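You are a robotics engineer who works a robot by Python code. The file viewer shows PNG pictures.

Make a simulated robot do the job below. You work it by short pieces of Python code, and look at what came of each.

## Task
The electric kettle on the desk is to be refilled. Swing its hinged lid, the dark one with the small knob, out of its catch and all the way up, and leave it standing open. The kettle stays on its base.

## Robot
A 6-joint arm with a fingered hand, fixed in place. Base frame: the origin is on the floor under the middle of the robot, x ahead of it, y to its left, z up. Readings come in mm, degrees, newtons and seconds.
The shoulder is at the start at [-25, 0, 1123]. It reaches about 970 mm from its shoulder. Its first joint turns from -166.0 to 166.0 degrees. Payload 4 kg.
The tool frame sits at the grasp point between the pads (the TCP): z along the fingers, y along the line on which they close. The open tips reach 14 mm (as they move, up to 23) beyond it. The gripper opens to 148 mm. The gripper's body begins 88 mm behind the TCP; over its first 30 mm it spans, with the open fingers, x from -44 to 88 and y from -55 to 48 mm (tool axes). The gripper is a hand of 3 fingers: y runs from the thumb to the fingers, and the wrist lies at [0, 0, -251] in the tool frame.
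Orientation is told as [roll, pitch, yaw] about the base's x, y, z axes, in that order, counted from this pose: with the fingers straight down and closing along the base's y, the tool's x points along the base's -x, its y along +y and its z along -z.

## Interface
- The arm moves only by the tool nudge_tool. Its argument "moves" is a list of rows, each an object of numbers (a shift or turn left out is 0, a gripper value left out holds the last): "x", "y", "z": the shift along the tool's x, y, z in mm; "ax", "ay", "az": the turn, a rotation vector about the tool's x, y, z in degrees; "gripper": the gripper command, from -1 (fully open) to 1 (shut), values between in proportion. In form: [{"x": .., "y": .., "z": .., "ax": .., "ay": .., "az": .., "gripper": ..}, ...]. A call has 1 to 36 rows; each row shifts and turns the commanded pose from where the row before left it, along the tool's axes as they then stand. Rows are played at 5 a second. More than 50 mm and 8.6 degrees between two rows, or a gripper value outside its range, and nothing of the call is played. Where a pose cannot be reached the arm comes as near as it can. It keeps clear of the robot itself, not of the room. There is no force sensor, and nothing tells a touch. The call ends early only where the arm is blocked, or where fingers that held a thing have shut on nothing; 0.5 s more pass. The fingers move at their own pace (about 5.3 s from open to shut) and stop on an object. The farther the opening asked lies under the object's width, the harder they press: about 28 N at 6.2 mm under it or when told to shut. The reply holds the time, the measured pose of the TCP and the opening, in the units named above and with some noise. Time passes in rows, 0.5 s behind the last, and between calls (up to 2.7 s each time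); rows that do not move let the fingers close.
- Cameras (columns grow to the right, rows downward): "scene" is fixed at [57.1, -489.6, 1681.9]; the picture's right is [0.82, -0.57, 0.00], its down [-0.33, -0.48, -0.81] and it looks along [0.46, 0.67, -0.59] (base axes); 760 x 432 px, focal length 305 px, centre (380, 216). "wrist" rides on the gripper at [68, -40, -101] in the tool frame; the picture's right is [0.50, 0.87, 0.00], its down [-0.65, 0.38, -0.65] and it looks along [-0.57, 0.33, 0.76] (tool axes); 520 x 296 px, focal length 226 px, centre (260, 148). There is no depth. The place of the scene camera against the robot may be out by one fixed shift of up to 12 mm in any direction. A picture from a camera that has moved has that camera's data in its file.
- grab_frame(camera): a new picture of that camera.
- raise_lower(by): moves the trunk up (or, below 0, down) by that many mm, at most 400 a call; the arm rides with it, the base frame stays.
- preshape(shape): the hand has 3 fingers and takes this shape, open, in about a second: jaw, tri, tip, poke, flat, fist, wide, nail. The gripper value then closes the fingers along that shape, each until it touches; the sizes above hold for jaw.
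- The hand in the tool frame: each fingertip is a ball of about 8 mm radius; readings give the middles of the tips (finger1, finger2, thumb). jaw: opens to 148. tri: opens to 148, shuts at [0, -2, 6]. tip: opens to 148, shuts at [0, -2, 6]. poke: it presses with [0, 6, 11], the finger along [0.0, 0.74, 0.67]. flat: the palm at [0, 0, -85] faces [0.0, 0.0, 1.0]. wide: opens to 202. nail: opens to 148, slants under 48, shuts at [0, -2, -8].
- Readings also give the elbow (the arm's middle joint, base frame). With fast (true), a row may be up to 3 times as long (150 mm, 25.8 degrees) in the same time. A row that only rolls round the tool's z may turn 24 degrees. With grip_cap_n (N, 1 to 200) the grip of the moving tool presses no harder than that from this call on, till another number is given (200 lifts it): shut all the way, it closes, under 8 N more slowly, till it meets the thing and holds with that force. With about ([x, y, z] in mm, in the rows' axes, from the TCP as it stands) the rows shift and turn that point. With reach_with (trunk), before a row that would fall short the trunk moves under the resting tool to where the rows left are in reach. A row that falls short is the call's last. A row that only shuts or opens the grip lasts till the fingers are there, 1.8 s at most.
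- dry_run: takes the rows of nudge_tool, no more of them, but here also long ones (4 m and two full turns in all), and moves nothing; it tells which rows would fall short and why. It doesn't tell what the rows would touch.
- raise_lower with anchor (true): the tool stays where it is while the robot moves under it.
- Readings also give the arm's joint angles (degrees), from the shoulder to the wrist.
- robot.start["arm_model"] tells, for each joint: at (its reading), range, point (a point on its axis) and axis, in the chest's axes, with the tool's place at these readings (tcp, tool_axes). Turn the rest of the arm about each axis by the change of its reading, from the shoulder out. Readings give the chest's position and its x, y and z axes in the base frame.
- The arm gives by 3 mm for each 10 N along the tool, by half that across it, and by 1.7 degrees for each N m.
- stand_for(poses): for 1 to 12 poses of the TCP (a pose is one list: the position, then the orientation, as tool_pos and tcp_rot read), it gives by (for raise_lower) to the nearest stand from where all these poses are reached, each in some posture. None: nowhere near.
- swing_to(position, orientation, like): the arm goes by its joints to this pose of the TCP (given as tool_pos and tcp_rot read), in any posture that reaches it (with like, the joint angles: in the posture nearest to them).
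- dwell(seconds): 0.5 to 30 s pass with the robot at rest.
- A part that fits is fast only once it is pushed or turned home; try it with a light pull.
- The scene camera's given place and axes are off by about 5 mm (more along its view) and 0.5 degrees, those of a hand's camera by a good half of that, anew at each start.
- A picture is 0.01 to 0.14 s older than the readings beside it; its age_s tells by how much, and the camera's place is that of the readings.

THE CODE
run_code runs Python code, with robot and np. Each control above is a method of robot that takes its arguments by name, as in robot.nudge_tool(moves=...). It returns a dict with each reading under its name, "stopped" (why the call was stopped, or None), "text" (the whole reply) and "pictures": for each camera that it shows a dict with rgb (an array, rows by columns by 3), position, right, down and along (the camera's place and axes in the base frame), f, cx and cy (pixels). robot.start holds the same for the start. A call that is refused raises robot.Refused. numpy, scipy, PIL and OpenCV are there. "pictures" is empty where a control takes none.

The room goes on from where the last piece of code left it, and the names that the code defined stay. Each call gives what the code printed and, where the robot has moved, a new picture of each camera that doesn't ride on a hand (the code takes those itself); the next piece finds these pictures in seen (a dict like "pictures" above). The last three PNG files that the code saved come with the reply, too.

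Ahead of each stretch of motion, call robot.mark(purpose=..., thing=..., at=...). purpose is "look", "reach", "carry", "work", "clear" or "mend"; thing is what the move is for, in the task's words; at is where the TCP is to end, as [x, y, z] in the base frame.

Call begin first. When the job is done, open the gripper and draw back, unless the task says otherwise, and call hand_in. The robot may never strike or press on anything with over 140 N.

Request:
begin()

```text
The code runs in /workdir/runs/start0.
t: 0.0
tool_pos: [421.5, 31.3, 1238.6]
tcp_rot: [0.1, 0.1, 0.1]
grip_width: 147.6
shape: jaw
fingertips: [[70.6, 41.0, 5.8], [-70.3, 42.1, 6.6], [0.1, -81.9, 6.5]]
joint angles: [-4.5, 1.8, 0.0, 86.2, -0.6, 84.2, -85.5]
elbow: [73.6, 2.7, 1486.9]
trunk travel left (down, up): [-273.0, 44.0]
chest position: [-54.1, 0.1, 1127.5]
chest axes: [[0.9909, 0.0004, -0.1343], [-0.0004, 1.0, 0.0], [0.1343, 0.0001, 0.9909]]
at 0 s; pictures: scene
```

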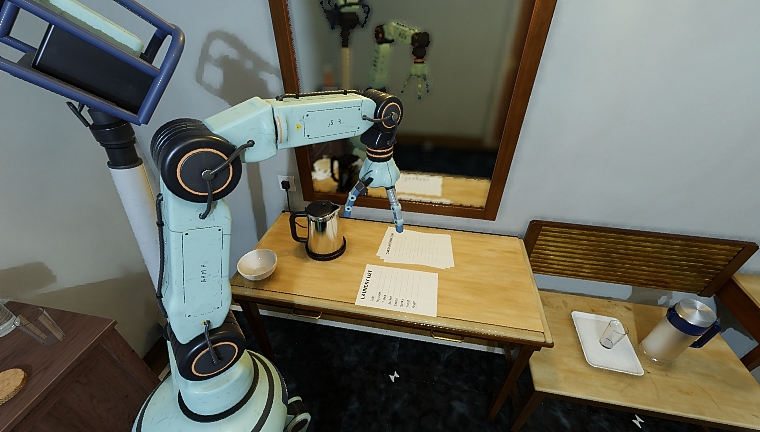

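```python
from PIL import Image
import cv2, json
print({k:(v if k!='pictures' else None) for k,v in robot.start.items()})
s=robot.grab_frame(camera='scene'); w=robot.grab_frame(camera='wrist')
S=s['pictures']['scene']; W0=w['pictures']['wrist']
for P in (S,W0): print({k:v for k,v in P.items() if k!='rgb'})
def crop(P,x0,y0,x1,y1,k,name):
    im=Image.fromarray(P['rgb'][y0:y1,x0:x1]).resize(((x1-x0)*k,(y1-y0)*k),Image.BICUBIC); im.save(name)
crop(S,270,180,380,280,9,'a.png')
crop(W0,0,0,520,296,2,'b.png')
```

```text
{'stopped': None, 'text': 't: 0.0\ntool_pos: [421.5, 31.3, 1238.6]\ntcp_rot: [0.1, 0.1, 0.1]\ngrip_width: 147.6\nshape: jaw\nfingertips: [[70.6, 41.0, 5.8], [-70.3, 42.1, 6.6], [0.1, -81.9, 6.5]]\njoint angles: [-4.5, 1.8, 0.0, 86.2, -0.6, 84.2, -85.5]\nelbow: [73.6, 2.7, 1486.9]\ntrunk travel left (down, up): [-273.0, 44.0]\nchest position: [-54.1, 0.1, 1127.5]\nchest axes: [[0.9909, 0.0004, -0.1343], [-0.0004, 1.0, 0.0], [0.1343, 0.0001, 0.9909]]', 't': 0.0, 'tool_pos': [421.5, 31.3, 1238.6], 'tcp_rot': [0.1, 0.1, 0.1], 'grip_width': 147.6, 'shape': 'jaw', 'fingertips': [[70.6, 41.0, 5.8], [-70.3, 42.1, 6.6], [0.1, -81.9, 6.5]], 'joint angles': [-4.5, 1.8, 0.0, 86.2, -0.6, 84.2, -85.5], 'elbow': [73.6, 2.7, 1486.9], 'trunk travel left (down, up)': [-273.0, 44.0], 'chest position': [-54.1, 0.1, 1127.5], 'chest axes': [[0.9909, 0.0004, -0.1343], [-0.0004, 1.0, 0.0], [0.1343, 0.0001, 0.9909]], 'pictures': None, 'arm_model': {'at': [-4.51, 1.84, 0.0, 86.21, -0.61, 84.22, -85.49], 'range': [[-164.0, 164.0], [-84.0, 118.0], [0.0, 0.0], [2.0, 147.0], [-164.0, 164.0], [-115.0, 115.0], [-172.0, 172.0]], 'point': [[30.0, 0.0, -167.5], [30.0, 0.0, 0.0], [33.6, 0.3, 112.3], [79.8, 3.9, 373.0], [188.7, 12.5, 414.8], [422.9, 31.0, 422.8], [432.3, 31.0, 353.4]], 'axis':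 [[0.0, 0.0, -1.0], [-0.0786, 0.9969, 0.0], [0.0, 0.0, 0.0], [-0.0786, 0.9969, 0.0], [0.9963, 0.0786, 0.0341], [-0.0783, 0.9969, -0.0106], [0.1349, 0.0, -0.9909]], 'slides': [False, False, False, False, False, False, False], 'tcp': [456.7, 31.0, 174.4], 'tool_axes': [[-0.9909, -0.0004, -0.1349], [-0.0004, 1.0, 0.0], [0.1349, 0.0, -0.9909]]}}
{'position': array([  57.1, -489.6, 1681.9]), 'right': array([ 0.8233, -0.5677,  0.    ]), 'down': array([-0.3334, -0.4835, -0.8094]), 'along': array([ 0.4595,  0.6664, -0.5872]), 'f': 305.2, 'cx': 380.0, 'cy': 216.0, 'age_s': 0.094}
{'position': array([ 352.5,   -8.6, 1339.3]), 'right': array([-0.4997,  0.8662, -0.0014]), 'down': array([0.6547, 0.3787, 0.6543]), 'along': array([ 0.5673,  0.326 , -0.7563]), 'f': 226.3, 'cx': 260.0, 'cy': 148.0, 'age_s': 0.025}
at 0 s; pictures: a.png, b.png
```

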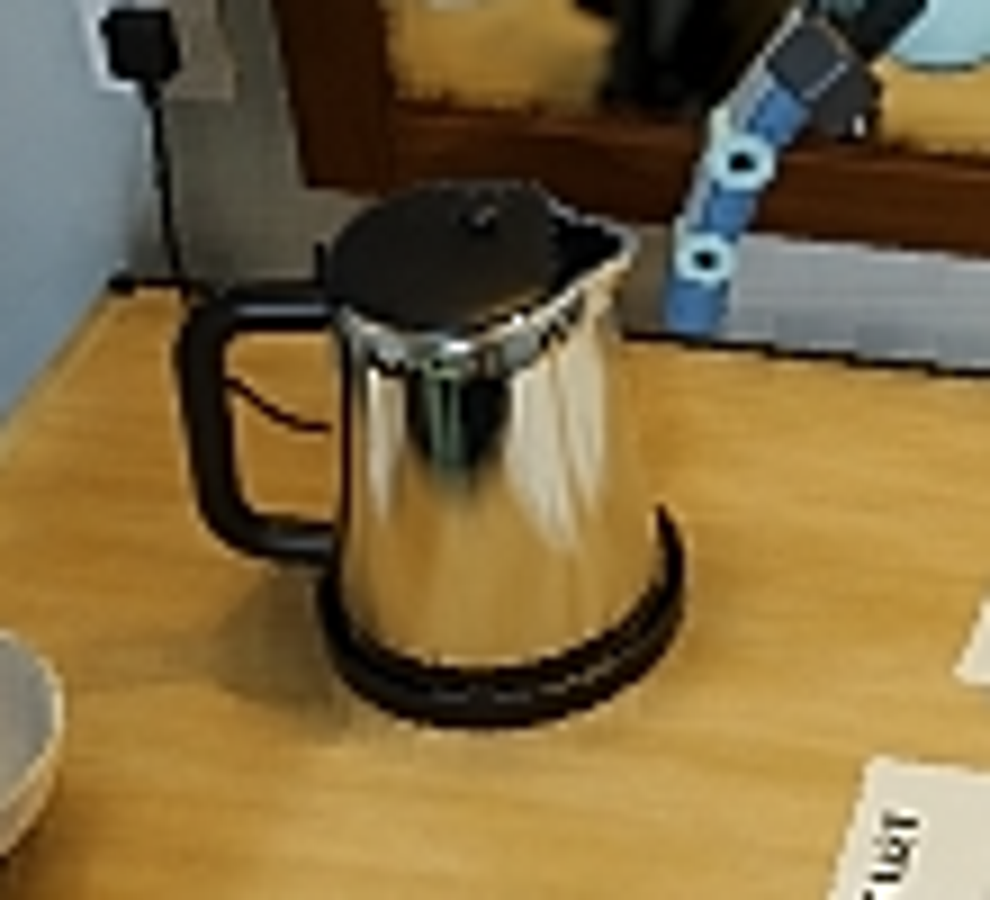

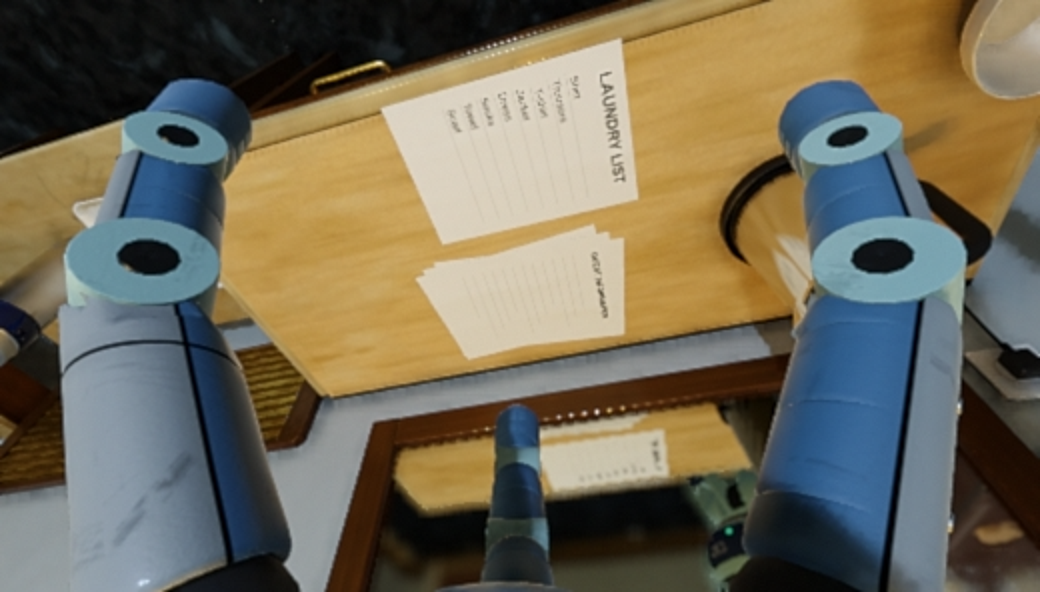

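```python
def ray(P,u,v):
    d=np.array(P['along'])+(u-P['cx'])/P['f']*np.array(P['right'])+(v-P['cy'])/P['f']*np.array(P['down'])
    return np.array(P['position'],float), d/np.linalg.norm(d)
def tri(*obs):
    A=np.zeros((3,3));b=np.zeros(3);R=[]
    for P,u,v in obs:
        o,d=ray(P,u,v);M=np.eye(3)-np.outer(d,d);A+=M;b+=M@o;R.append((o,M))
    x=np.linalg.solve(A,b);return x.round(1),[round(float(np.linalg.norm(M@(x-o))),1) for o,M in R]
def onz(P,u,v,z):
    o,d=ray(P,u,v);return o+d*(z-o[2])/d[2]
def proj(P,X):
    q=np.asarray(X,float)-P['position'];z=q@P['along'];return np.stack([P['cx']+P['f']*(q@P['right'])/z,P['cy']+P['f']*(q@P['down'])/z],-1)
for a,b in [((355,304),(621,39)),((367,264),(638,199)),((438,273),(443,243)),((437,317),(382,108))]:
    print(tri((S,*a),(W0,b[0]/2,b[1]/2)))
def avg(cam,n=8):
    fr=[robot.grab_frame(camera=cam)['pictures'][cam] for _ in range(n)]
    P=dict(fr[-1]);P['rgb']=np.mean([f['rgb'].astype(float) for f in fr],0).round().astype(np.uint8)
    for k in('position','right','down','along'):P[k]=np.mean([f[k] for f in fr],0)
    return P
S=avg('scene')
def crop(P,x0,y0,x1,y1,k,name,g=1.0):
    a=(255*(P['rgb'][y0:y1,x0:x1]/255.)**g).astype(np.uint8)
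    Image.fromarray(a).resize(((x1-x0)*k,(y1-y0)*k),Image.LANCZOS).save(name)
crop(S,285,190,355,240,15,'a.png',0.55)
crop(S,220,170,470,340,4,'b.png',0.8)
```

```text
(array([391.7, 149.1, 764.1]), [4.5, 4.5])
(array([536.6, 292.8, 769.5]), [5.0, 5.0])
(array([734.4,  81.2, 782.7]), [2.4, 2.4])
(array([599. , -61. , 766.2]), [3.0, 3.0])
at 0 s; pictures: a.png, b.png
```

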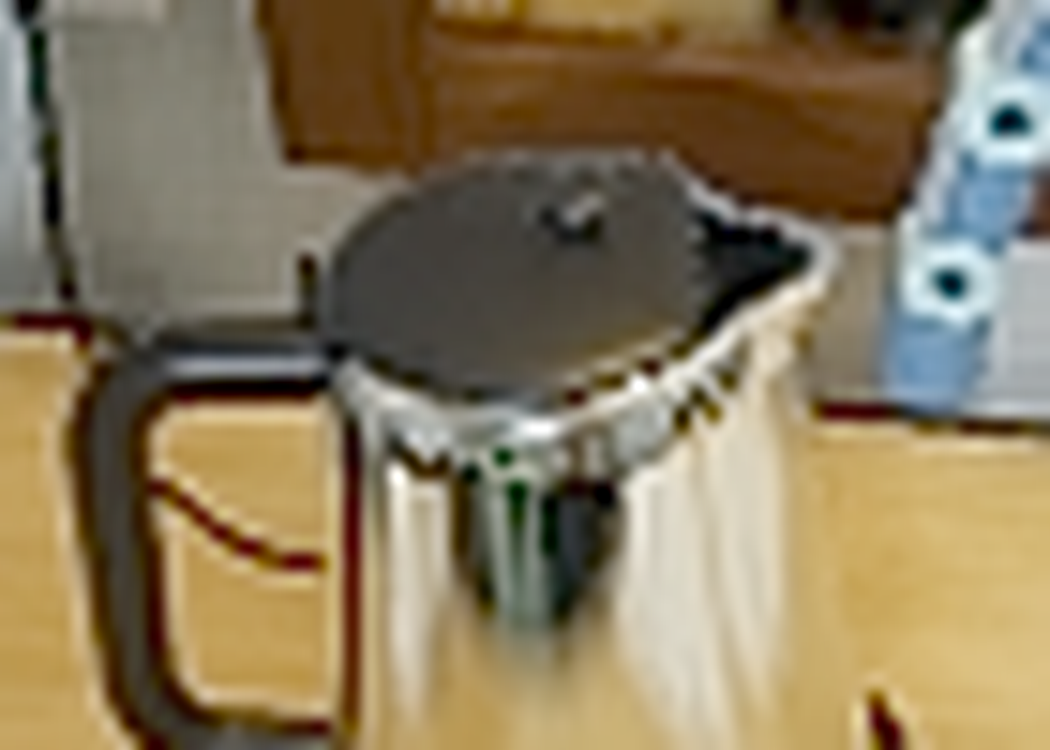

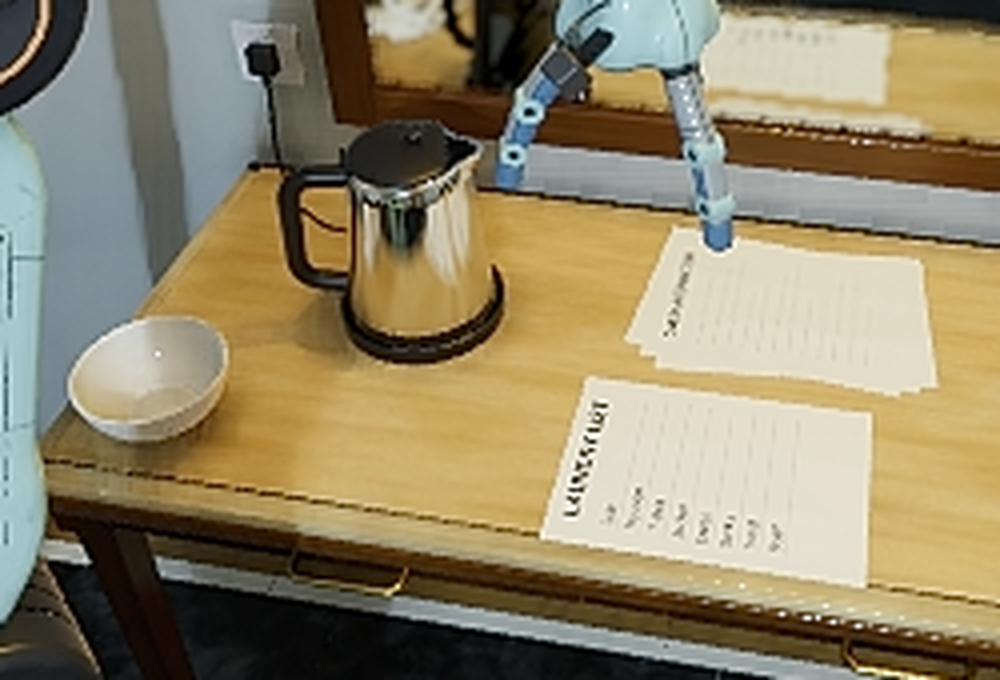

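```python
zt=765
for n,uv in dict(bl=(305.3,247),br=(346,243.5),bf=(324,260.8),deskBL=(282.5,212),deskBR=(524,238),deskFL=(229,285),bowl=(257,272)).items():
    print(n,onz(S,*uv,zt).round(), onz(S,*uv,zt+15).round())
for z in (920,940,960,980,1000):
    print(z,[onz(S,*uv,z).round()[:2] for uv in [(319.5,208.6),(307,210),(332.5,207),(323.2,204.5),(340,206.5),(292,213.5)]])
W0=avg('wrist')
crop(W0,340,50,520,230,5,'a.png',0.8)
crop(S,300,130,400,210,9,'b.png',0.7)
```

```text
bl [364. 546. 765.] [359. 529. 780.]
br [526. 463. 765.] [519. 448. 780.]
bf [394. 419. 765.] [389. 404. 780.]
deskBL [377. 869. 765.] [371. 846. 780.]
deskBR [1227.   27.  765.] [1208.   19.  780.]
deskFL [ 29. 508. 765.] [ 30. 492. 780.]
bowl [140. 515. 765.] [139. 499. 780.]
920 [array([466., 572.]), array([416., 593.]), array([519., 550.]), array([493., 592.]), array([548., 535.]), array([352., 605.])]
940 [array([455., 544.]), array([407., 564.]), array([506., 523.]), array([482., 564.]), array([535., 508.]), array([344., 576.])]
960 [array([444., 516.]), array([397., 536.]), array([494., 496.]), array([471., 535.]), array([522., 481.]), array([337., 547.])]
980 [array([434., 488.]), array([388., 508.]), array([482., 469.]), array([459., 507.]), array([509., 454.]), array([329., 519.])]
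1000 [array([423., 460.]), array([378., 479.]), array([470., 441.]), array([448., 478.]), array([496., 428.]), array([321., 490.])]
at 0 s; pictures: a.png, b.png
```

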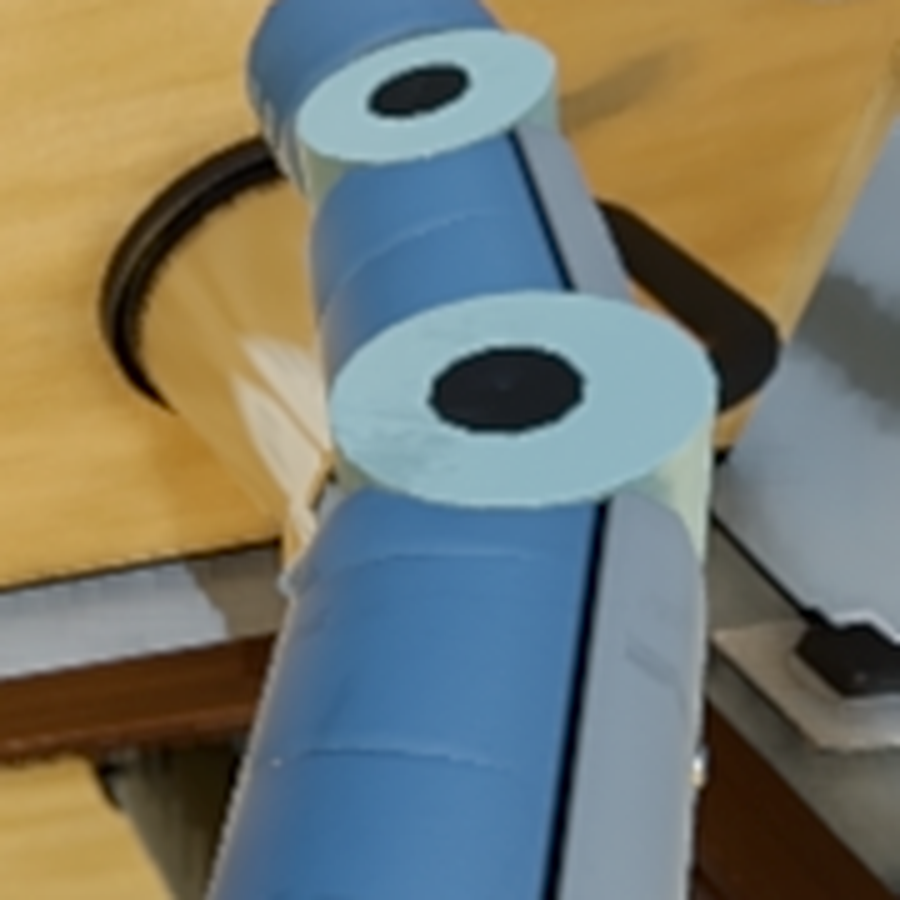

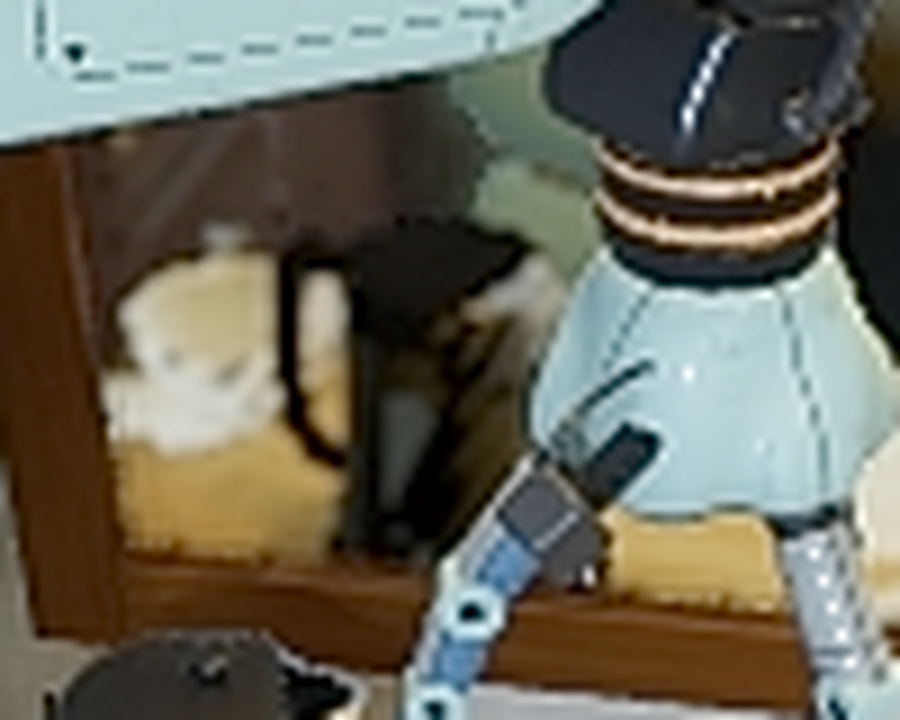

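```python
from scipy.spatial.transform import Rotation as Rot, Slerp
R0=np.diag([-1.,1,-1])
def Rof(rpy): return Rot.from_euler('xyz',rpy,degrees=True).as_matrix()@R0
def rpy(R): return Rot.from_matrix(R@R0.T).as_euler('xyz',degrees=True)
def gval(w): return float(np.clip(1-2*w/148,-1,1))
def rows_from(p,R,poses):
    rows=[]
    for q in poses:
        d=R.T@(q[0]-p); a=Rot.from_matrix(R.T@q[1]).as_rotvec(degrees=True)
        r=dict(x=d[0],y=d[1],z=d[2],ax=a[0],ay=a[1],az=a[2]); r={k:float(v) for k,v in r.items()}
        if len(q)>2 and q[2] is not None: r['gripper']=float(q[2])
        rows.append(r); p,R=q[0],q[1]
    return rows
def line(p,R,p1,R1,n,g=None,ease=True):
    sl=Slerp([0,1],Rot.from_matrix([R,R1]));out=[]
    for i in range(1,n+1):
        t=i/n
        if ease: t=0.5*t+0.5*(3*t*t-2*t**3)
        out.append((p+(np.array(p1,float)-p)*t,sl(min(t,1)).as_matrix(),g))
    return out
p=np.array(robot.start['tool_pos']);R=Rof(robot.start['tcp_rot'])
for pitch in (45,30,20,10,0):
    r=robot.stand_for(poses=[[457,494,990,0,pitch,-22]]); print(pitch,Rof([0,pitch,-22])[:,2].round(2),r['text'])
    print(robot.dry_run(moves=rows_from(p,R,[(np.array([457,494,990.]),Rof([0,pitch,-22]))]))['text'])
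for pitch in (-30,-50,-70,-90):
    r=robot.stand_for(poses=[[360,532,1045,0,pitch,-22]]); print(pitch,r['text'])
```

```text
45 [-0.66  0.26 -0.71] by: None
would fall short: row 1 (row 1: joint 5 at its end (1 is at the shoulder); short by 90.0 mm and 9.0 degrees; no clear posture reaches the last pose from here; it does with the tool turned by [20.0, -8.0, -21.0] degrees about the base axes; with reach_with the robot looks for a place from which the rows are in reach)
fingertips at the last pose, as now bent (base frame): [[423.0, 552.0, 1035.0], [516.0, 514.0, 935.0], [423.0, 419.0, 985.0]]
30 [-0.46  0.19 -0.87] by: None
would fall short: row 1 (row 1: the arm is stretched; short by 47.0 mm and 3.0 degrees; no clear posture reaches the last pose from here; it does with the tool turned by [24.0, -10.0, -15.0] degrees about the base axes; with reach_with the robot looks for a place from which the rows are in reach)
fingertips at the last pose, as now bent (base frame): [[413.0, 556.0, 1020.0], [528.0, 509.0, 949.0], [424.0, 418.0, 984.0]]
20 [-0.32  0.13 -0.94] by: None
would fall short: row 1 (row 1: the arm is stretched; short by 16.0 mm and 1.0 degrees; no clear posture reaches the last pose from here; it does with the tool turned by [26.0, -11.0, -10.0] degrees about the base axes; with reach_with the robot looks for a place from which the rows are in reach)
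fingertips at the last pose, as now bent (base frame): [[410.0, 557.0, 1008.0], [533.0, 507.0, 960.0], [425.0, 418.0, 984.0]]
10 [-0.16  0.07 -0.98] by: None
every row is in reach
fingertips at the last pose, as now bent (base frame): [[408.0, 558.0, 996.0], [537.0, 505.0, 971.0], [426.0, 418.0, 984.0]]
0 [ 0.  0. -1.] by: None
every row is in reach
fingertips at the last pose, as now bent (base frame): [[408.0, 558.0, 983.0], [539.0, 505.0, 984.0], [427.0, 417.0, 984.0]]
-30 by: 0.0
-50 by: 0.0
-70 by: 0.0
-90 by: 0.0
at 0 s; pictures: scene
```

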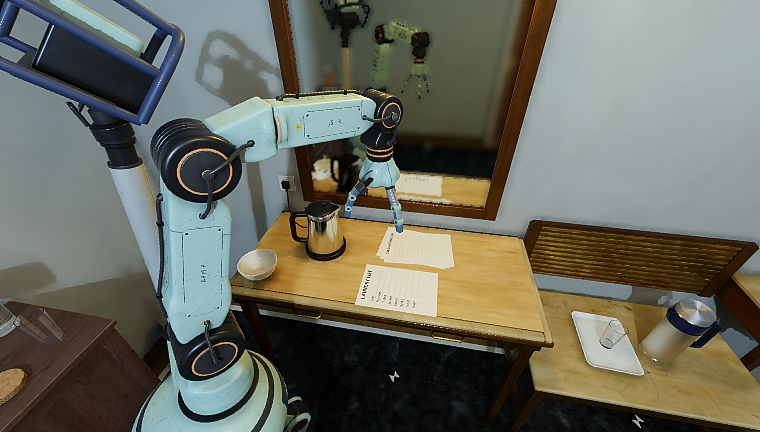

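```python
def show(r): print({k:r[k] for k in ('stopped','t','tool_pos','tcp_rot','grip_width','fingertips','joint angles','elbow','chest position')})
def go(poses,**kw):
    global p,R,last
    r=robot.nudge_tool(moves=rows_from(p,R,poses),**kw); last=r
    p,R=np.array(poses[-1][0]),poses[-1][1]
    if r['stopped']: p=np.array(r['tool_pos']);R=Rof(r['tcp_rot']);print(r['text'])
    show(r); return r
path=line(p,R,[450,400,1105],Rof([0,0,-22]),13,gval(46))
d=robot.dry_run(moves=rows_from(p,R,path))['text'];print(d)
if d.startswith('every row'):
    robot.mark(purpose='reach',thing="the small knob of the kettle's lid",at=[450,400,1105])
    go(path)
    W1=avg('wrist');print({k:v for k,v in W1.items() if k!='rgb'})
    crop(W1,0,0,520,296,2,'a.png',0.8)
    crop(W1,250,0,450,160,6,'b.png',0.6)
```

```text
every row is in reach
fingertips at the last pose, as now bent (base frame): [[400.0, 464.0, 1098.0], [532.0, 411.0, 1099.0], [420.0, 323.0, 1099.0]]
{'stopped': None, 't': 3.1, 'tool_pos': [450.4, 399.7, 1103.4], 'tcp_rot': [0.0, -0.2, -22.0], 'grip_width': 45.6, 'fingertips': [[26.1, 15.7, 6.1], [-26.4, 15.3, 6.1], [-0.1, -31.3, 6.1]], 'joint angles': [-42.4, 35.1, 0.0, 59.8, -5.5, 79.3, -24.8], 'elbow': [194.9, 168.2, 1378.5], 'chest position': [-54.1, -0.0, 1127.5]}
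{'position': array([ 372.5,  389.4, 1202.6]), 'right': array([-0.1391,  0.9902, -0.003 ]), 'down': array([0.7473, 0.1069, 0.6559]), 'along': array([ 0.6498,  0.089 , -0.7549]), 'f': 226.3, 'cx': 260.0, 'cy': 148.0, 'age_s': 0.022}
at 3 s; pictures: scene, a.png, b.png
```

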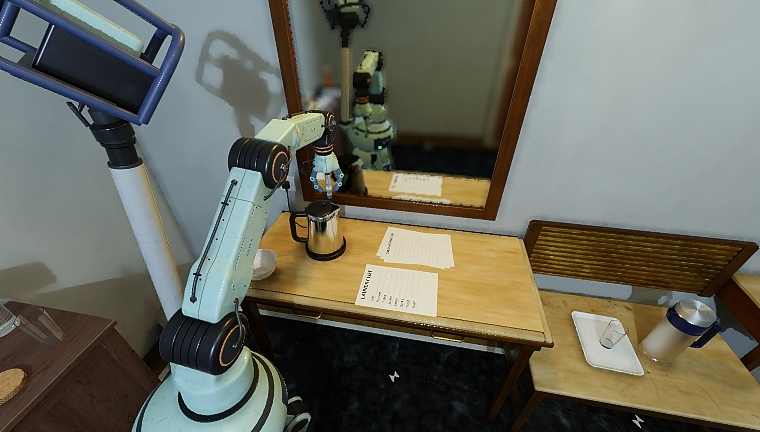

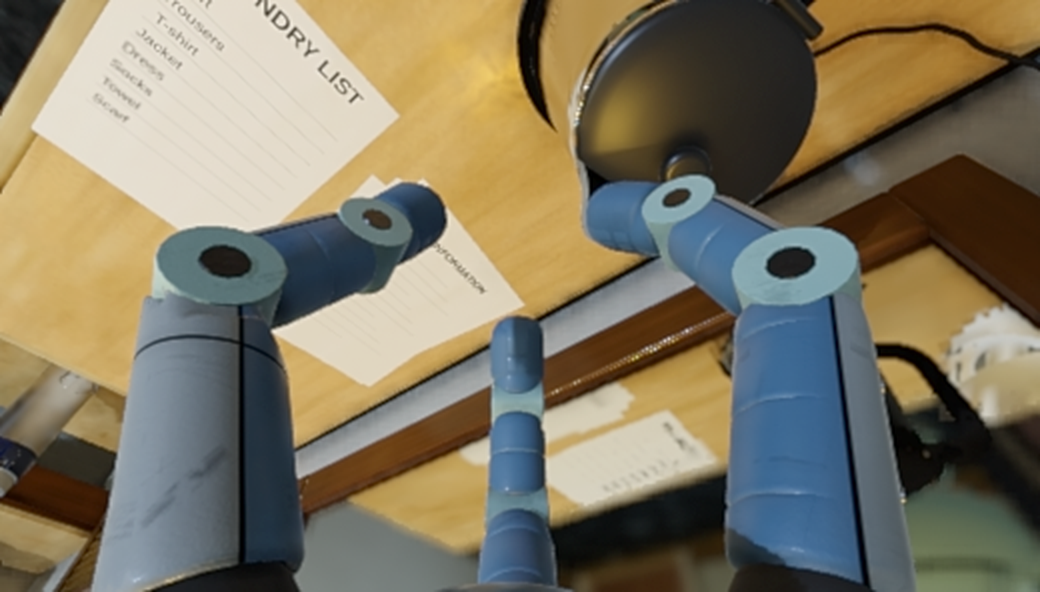

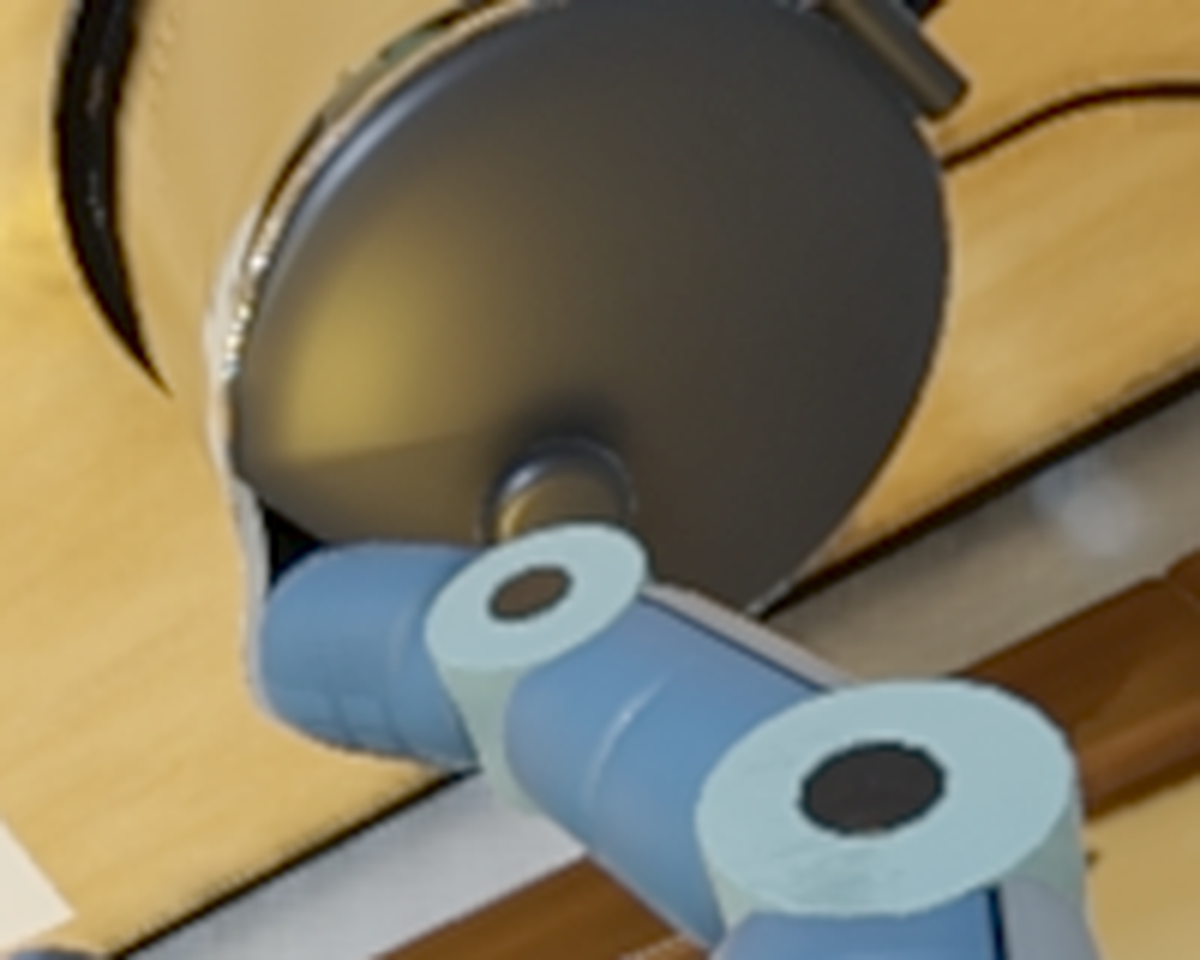

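```python
print(tri((S,323.3,204),(W1,344,86)))
print('paper',tri((W0,319,99.5),(W1,199.5,58.5)),tri((W0,310.5,19.5),(W1,16,64)))
for z in (960,970,980,990,1000): print(z,onz(W1,344,86,z).round(1),onz(W1,408.5,17,z).round(1),onz(W1,392,0,z).round(1))
S1=avg('scene');crop(S1,280,130,380,270,7,'a.png',0.7)
for z in (1040,1050,1060):
    print(robot.dry_run(moves=rows_from(p,R,[(np.array([462,494,z]),Rof([0,0,-22]))]))['text'])
```

```text
(array([ 453.4,  481.6, 1000.7]), [3.8, 3.8])
paper (array([543.3, 294.5, 761.5]), [0.4, 0.4]) (array([441.3, 119.8, 949.3]), [63.2, 63.2])
960 [474.5 500.2 960. ] [399.4 533.9 960. ] [388.9 511.5 960. ]
970 [470.3 495.6 970. ] [398.3 527.9 970. ] [388.2 506.5 970. ]
980 [466.1 491.  980. ] [397.2 522.  980. ] [387.5 501.4 980. ]
990 [461.9 486.5 990. ] [396.1 516.  990. ] [386.8 496.4 990. ]
1000 [ 457.7  481.9 1000. ] [ 394.9  510.1 1000. ] [ 386.2  491.4 1000. ]
every row is in reach
fingertips at the last pose, as now bent (base frame): [[445.0, 518.0, 1033.0], [493.0, 497.0, 1033.0], [451.0, 465.0, 1033.0]]
every row is in reach
fingertips at the last pose, as now bent (base frame): [[445.0, 518.0, 1043.0], [493.0, 497.0, 1043.0], [451.0, 465.0, 1043.0]]
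every row is in reach
fingertips at the last pose, as now bent (base frame): [[445.0, 518.0, 1053.0], [493.0, 497.0, 1053.0], [451.0, 465.0, 1053.0]]
at 3 s; pictures: scene, a.png
```

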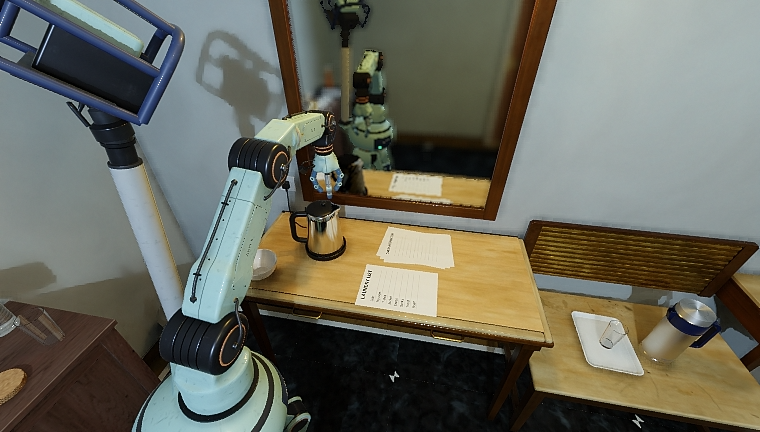

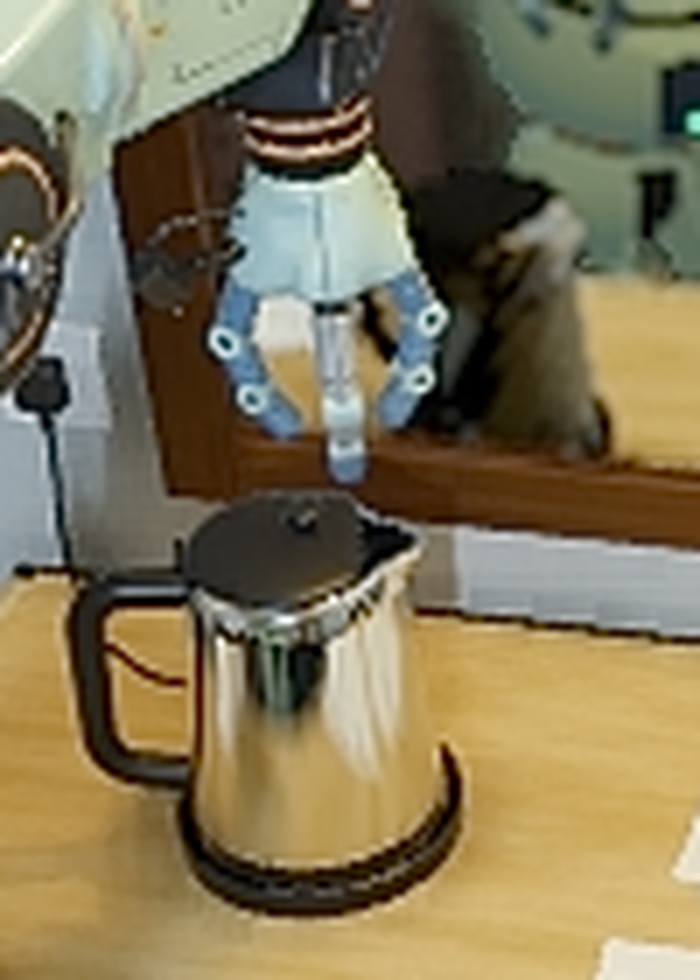

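```python
print('floor at left wall',onz(S,150,365,0).round(),onz(S,165,350,0).round(),'back skirting',onz(S,265,315,0).round(),onz(S,500,353,0).round())
def arc(p0,R0_,H,h,angs,g=None):
    out=[]
    for a in angs:
        Q=Rot.from_rotvec(-np.radians(a)*h).as_matrix(); out.append((H+Q@(p0-H),Q@R0_,g))
    return out
h=np.array([np.sin(np.radians(25)),np.cos(np.radians(25)),0]);H=np.array([388,505,983.])
path=line(p,R,[458,483,1052],Rof([0,0,5]),6,gval(46))
test=path+[(np.array([458,483,998.]),Rof([0,0,5]))]+arc(np.array([458,483,998.]),Rof([0,0,5]),H,h,np.arange(8,121,8))
print(robot.dry_run(moves=rows_from(p,R,test))['text'])
d=robot.dry_run(moves=rows_from(p,R,path))['text']
if d.startswith('every row'):
    robot.mark(purpose='reach',thing="the small knob of the kettle's lid",at=[458,483,1052])
    go(path)
    W2=avg('wrist');print({k:v for k,v in W2.items() if k!='rgb'})
    crop(W2,0,0,520,296,2,'a.png',0.8)
    crop(W2,170,0,410,170,5,'b.png',0.6)
```

```text
floor at left wall [-497.  980.    0.] [-419. 1034.    0.] back skirting [139. 942.   0.] [1178.  -89.    0.]
would fall short: row 22 (row 22: joint 5 at its end (1 is at the shoulder); short by 10.0 mm and 8.0 degrees; no clear posture reaches the last pose from here; it does with the tool turned by [4.0, 14.0, 3.0] degrees about the base axes; with reach_with the robot looks for a place from which the rows are in reach)
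fingertips at the last pose, as now bent (base frame): [[367.0, 526.0, 1014.0], [357.0, 559.0, 1054.0], [335.0, 511.0, 1054.0]]
{'stopped': None, 't': 4.8, 'tool_pos': [458.7, 482.2, 1051.2], 'tcp_rot': [-0.1, -0.1, 5.0], 'grip_width': 45.6, 'fingertips': [[26.1, 15.7, 6.1], [-26.6, 15.1, 6.9], [-0.1, -31.3, 6.1]], 'joint angles': [-46.7, 51.6, 0.0, 38.2, -5.8, 84.9, -47.9], 'elbow': [218.3, 230.4, 1293.5], 'chest position': [-54.1, 0.1, 1127.5]}
{'position': array([ 392.7,  437.6, 1152.2]), 'right': array([-0.5728,  0.8198, -0.0026]), 'down': array([0.6181, 0.4339, 0.6555]), 'along': array([ 0.5385,  0.3739, -0.7552]), 'f': 226.3, 'cx': 260.0, 'cy': 148.0, 'age_s': 0.047}
at 5 s; pictures: scene, a.png, b.png
```

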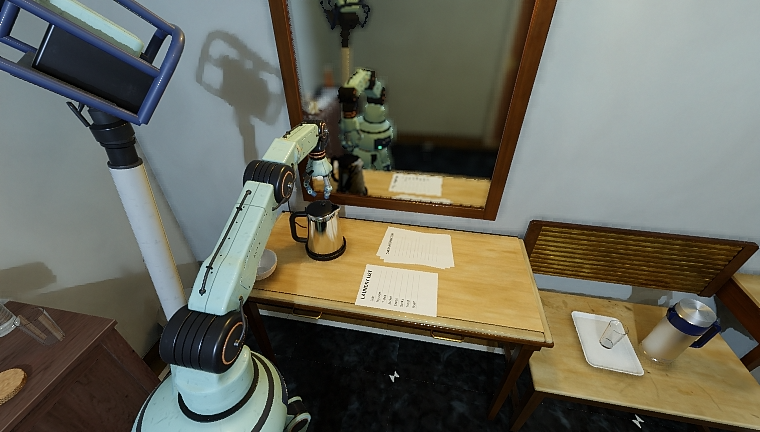

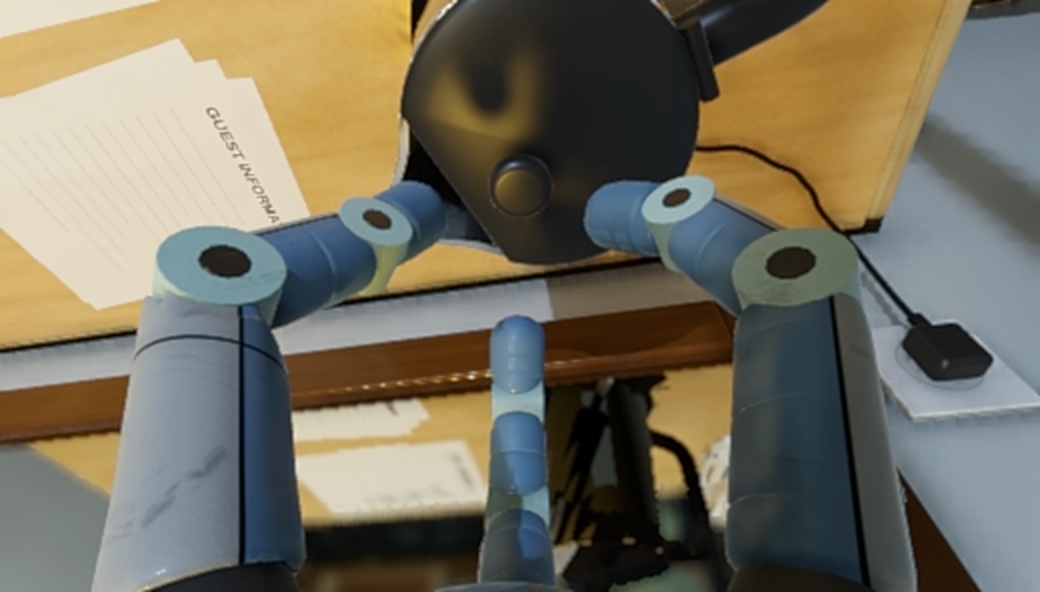

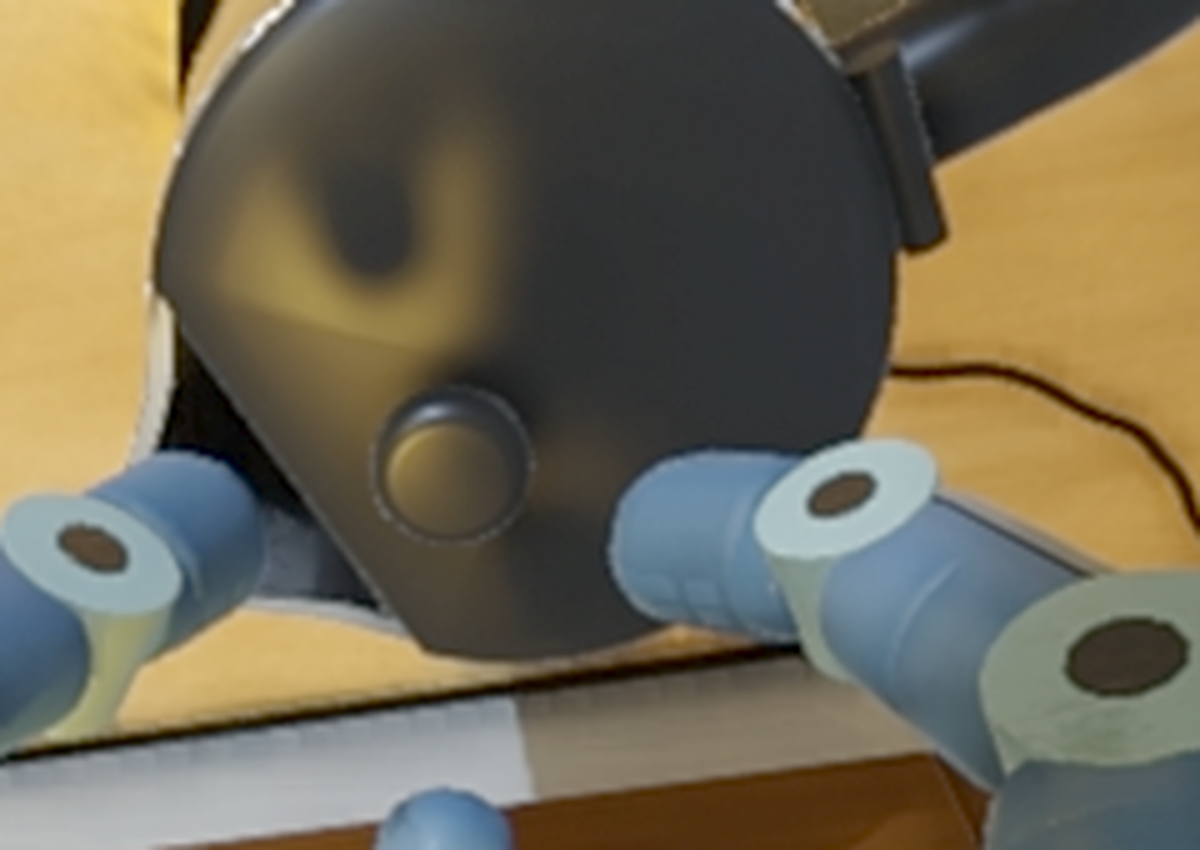

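```python
def tile(items,name,k=12,g=0.55):
    ims=[]
    for P,x0,y0,x1,y1 in items:
        a=(255*(P['rgb'][y0:y1,x0:x1]/255.)**g).astype(np.uint8)
        ims.append(np.array(Image.fromarray(a).resize(((x1-x0)*k,(y1-y0)*k),Image.BICUBIC)))
    Image.fromarray(np.hstack(ims)).save(name)
tile([(W1,320,60,370,115),(W2,235,65,285,120)],'a.png')
tile([(W1,370,0,420,60),(W2,325,0,375,60)],'b.png')
print(tri((W1,250+952/6,102/6),(W2,170+925/5,243/5)))
print(tri((W1,250+558/6,515/6),(W2,170+453/5,464/5)))
print(tri((W1,250+238/6,475/6),(W2,170+160/5,292/5)))
pm=np.array(last['tool_pos']);Rm=Rof(last['tcp_rot'])
for f in last['fingertips']:
    X=pm+Rm@np.array(f);print(proj(W2,X),8*W2['f']/np.linalg.norm(X-W2['position']))
```

```text
(array([398. , 530.1, 967.8]), [0.8, 0.8])
(array([462. , 485.9, 988.8]), [0.3, 0.3])
(array([474.2, 436.1, 963.6]), [0.4, 0.4])
[307.04448173 109.0904316 ] 14.16357638657231
[258.27795474 166.44764975] 11.736920609894538
[208.17347291 107.87418565] 14.146543628766285
at 5 s; pictures: a.png, b.png
```

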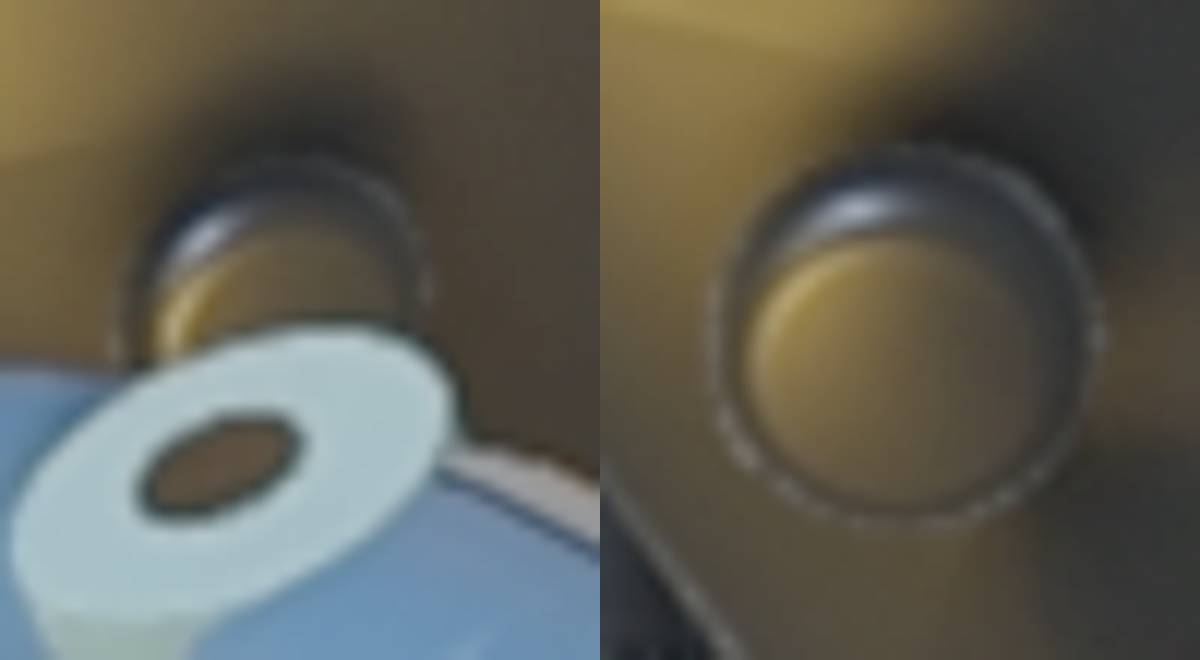

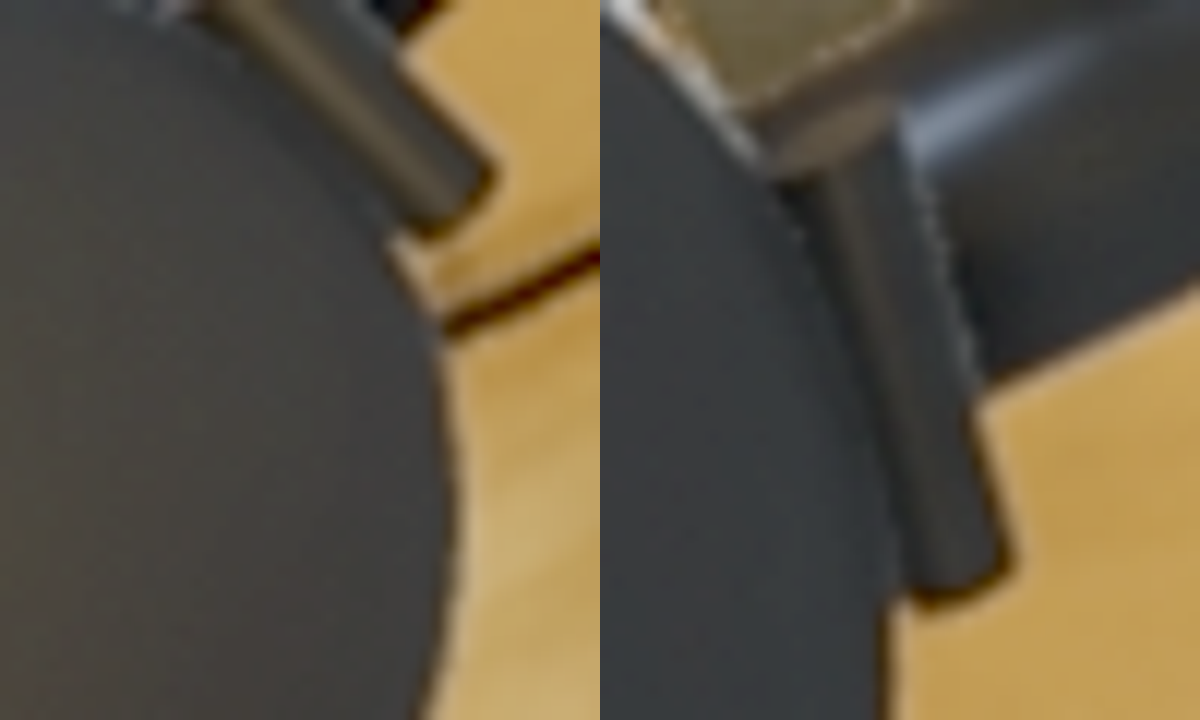

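```python
from scipy.optimize import least_squares
rim2=[(170+x/5,y/5) for x,y in [(158,260),(168,195),(190,135),(235,65),(290,8),(785,12),(830,68),(897,270),(893,350),(880,410),(660,630),(600,650),(520,661),(450,657)]]
rim1=[(250+x/6,y/6) for x,y in [(232,420),(245,345),(285,240),(350,140),(440,55),(925,135),(946,200),(948,280),(930,370),(890,460),(830,545),(780,592)]]
def res(q):
    return [np.linalg.norm(onz(P,u,v,q[2])[:2]-q[:2])-q[3] for P,L in((W1,rim1),(W2,rim2)) for u,v in L]
f=least_squares(res,[442,495,965,60]);print(f.x.round(1),np.round(f.fun,1));C=f.x
Hf=tri((W1,408.2,16.7),(W2,355.2,48.2));print(Hf);Hf=Hf[0]
Hn=onz(W2,344.8,11.3,Hf[2]);print(Hn,(Hn+Hf)/2,np.degrees(np.arctan2(*(Hf-Hn)[:2])),np.linalg.norm(Hf-Hn))
kn1=[(320+x/12,60+y/12) for x,y in [(118,340),(135,265),(175,210),(235,168),(310,155),(380,178),(418,230),(428,290)]]
kn2=[(235+(x-600)/12,65+y/12) for x,y in [(712,330),(735,245),(790,178),(910,146),(1000,170),(1065,235),(1098,335),(1075,430),(1005,500),(900,525),(800,500),(740,450)]]
def res2(q):
    out=[]
    for P,L in((W1,kn1),(W2,kn2)):
        for u,v in L:
            o,d=ray(P,u,v);sc=np.array([1,1,q[3]/q[4]]);o=(o-q[:3])*sc;d=d*sc;d/=np.linalg.norm(d)
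            out.append(np.linalg.norm(o-(o@d)*d)-q[3])
    return out
f2=least_squares(res2,[462,486,989,12.5,8]);print(f2.x.round(1),np.round(f2.fun,1));K=f2.x[:3]
Hm=(Hn+Hf)/2
for a,b in((Hm,C),(Hm,K),(C,K)):print(np.degrees(np.arctan2(b[1]-a[1],b[0]-a[0])),np.linalg.norm(b[:2]-a[:2]))
ch=[onz(W2,170+x/5,y/5,C[2]) for x,y in [(163,297),(200,352),(250,420),(300,488),(350,555),(390,610),(422,648)]]
print(np.round(ch,1),np.degrees(np.arctan2(*(ch[-1]-ch[0])[:2])))
print(proj(S,K),proj(S,C[:3]),proj(S,Hn),proj(S,Hf))
S2=avg('scene',12);crop(S2,295,165,350,230,16,'a.png',0.55)
```

```text
[449.6 490.6 968.7  60.5] [-0.4 -0.9 -0.8  0.2  1.  -1.3 -1.4 -1.7 -1.7 -1.3 -0.3  0.  -0.7 -0.1
  0.2  0.3  0.4  0.8  0.5  0.7  1.4  2.2  0.8  0.7  0.6  0.7]
(array([397.8, 530.5, 966.5]), [1.0, 1.0])
[384.71930935 505.13290067 966.5       ] [391.25965467 517.81645033 966.5       ] 27.27815521345767 28.541096625230633
[462.9 486.3 987.6  12.8   9.8] [-0.  -0.3 -0.3  0.   0.1  0.1 -0.3 -0.5 -0.2 -0.1  0.3  0.1  0.2  0.
  0.2  0.3  0.1 -0.2  0.1  0.4]
-25.012960249896505 64.34545336841656
-23.725500090756356 78.27787944612365
-17.808053851675993 14.023394096782004
[[472.9 436.9 968.7]
 [477.6 445.8 968.7]
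 [483.4 458.3 968.7]
 [489.8 471.9 968.7]
 [496.6 486.7 968.7]
 [502.7 499.6 968.7]
 [506.7 509.8 968.7]] 24.898185214595266
[326.06882031 204.91866843] [323.13228457 209.28677306] [307.01487716 213.24447843] [307.46385951 209.25607949]
at 5 s; pictures: a.png
```

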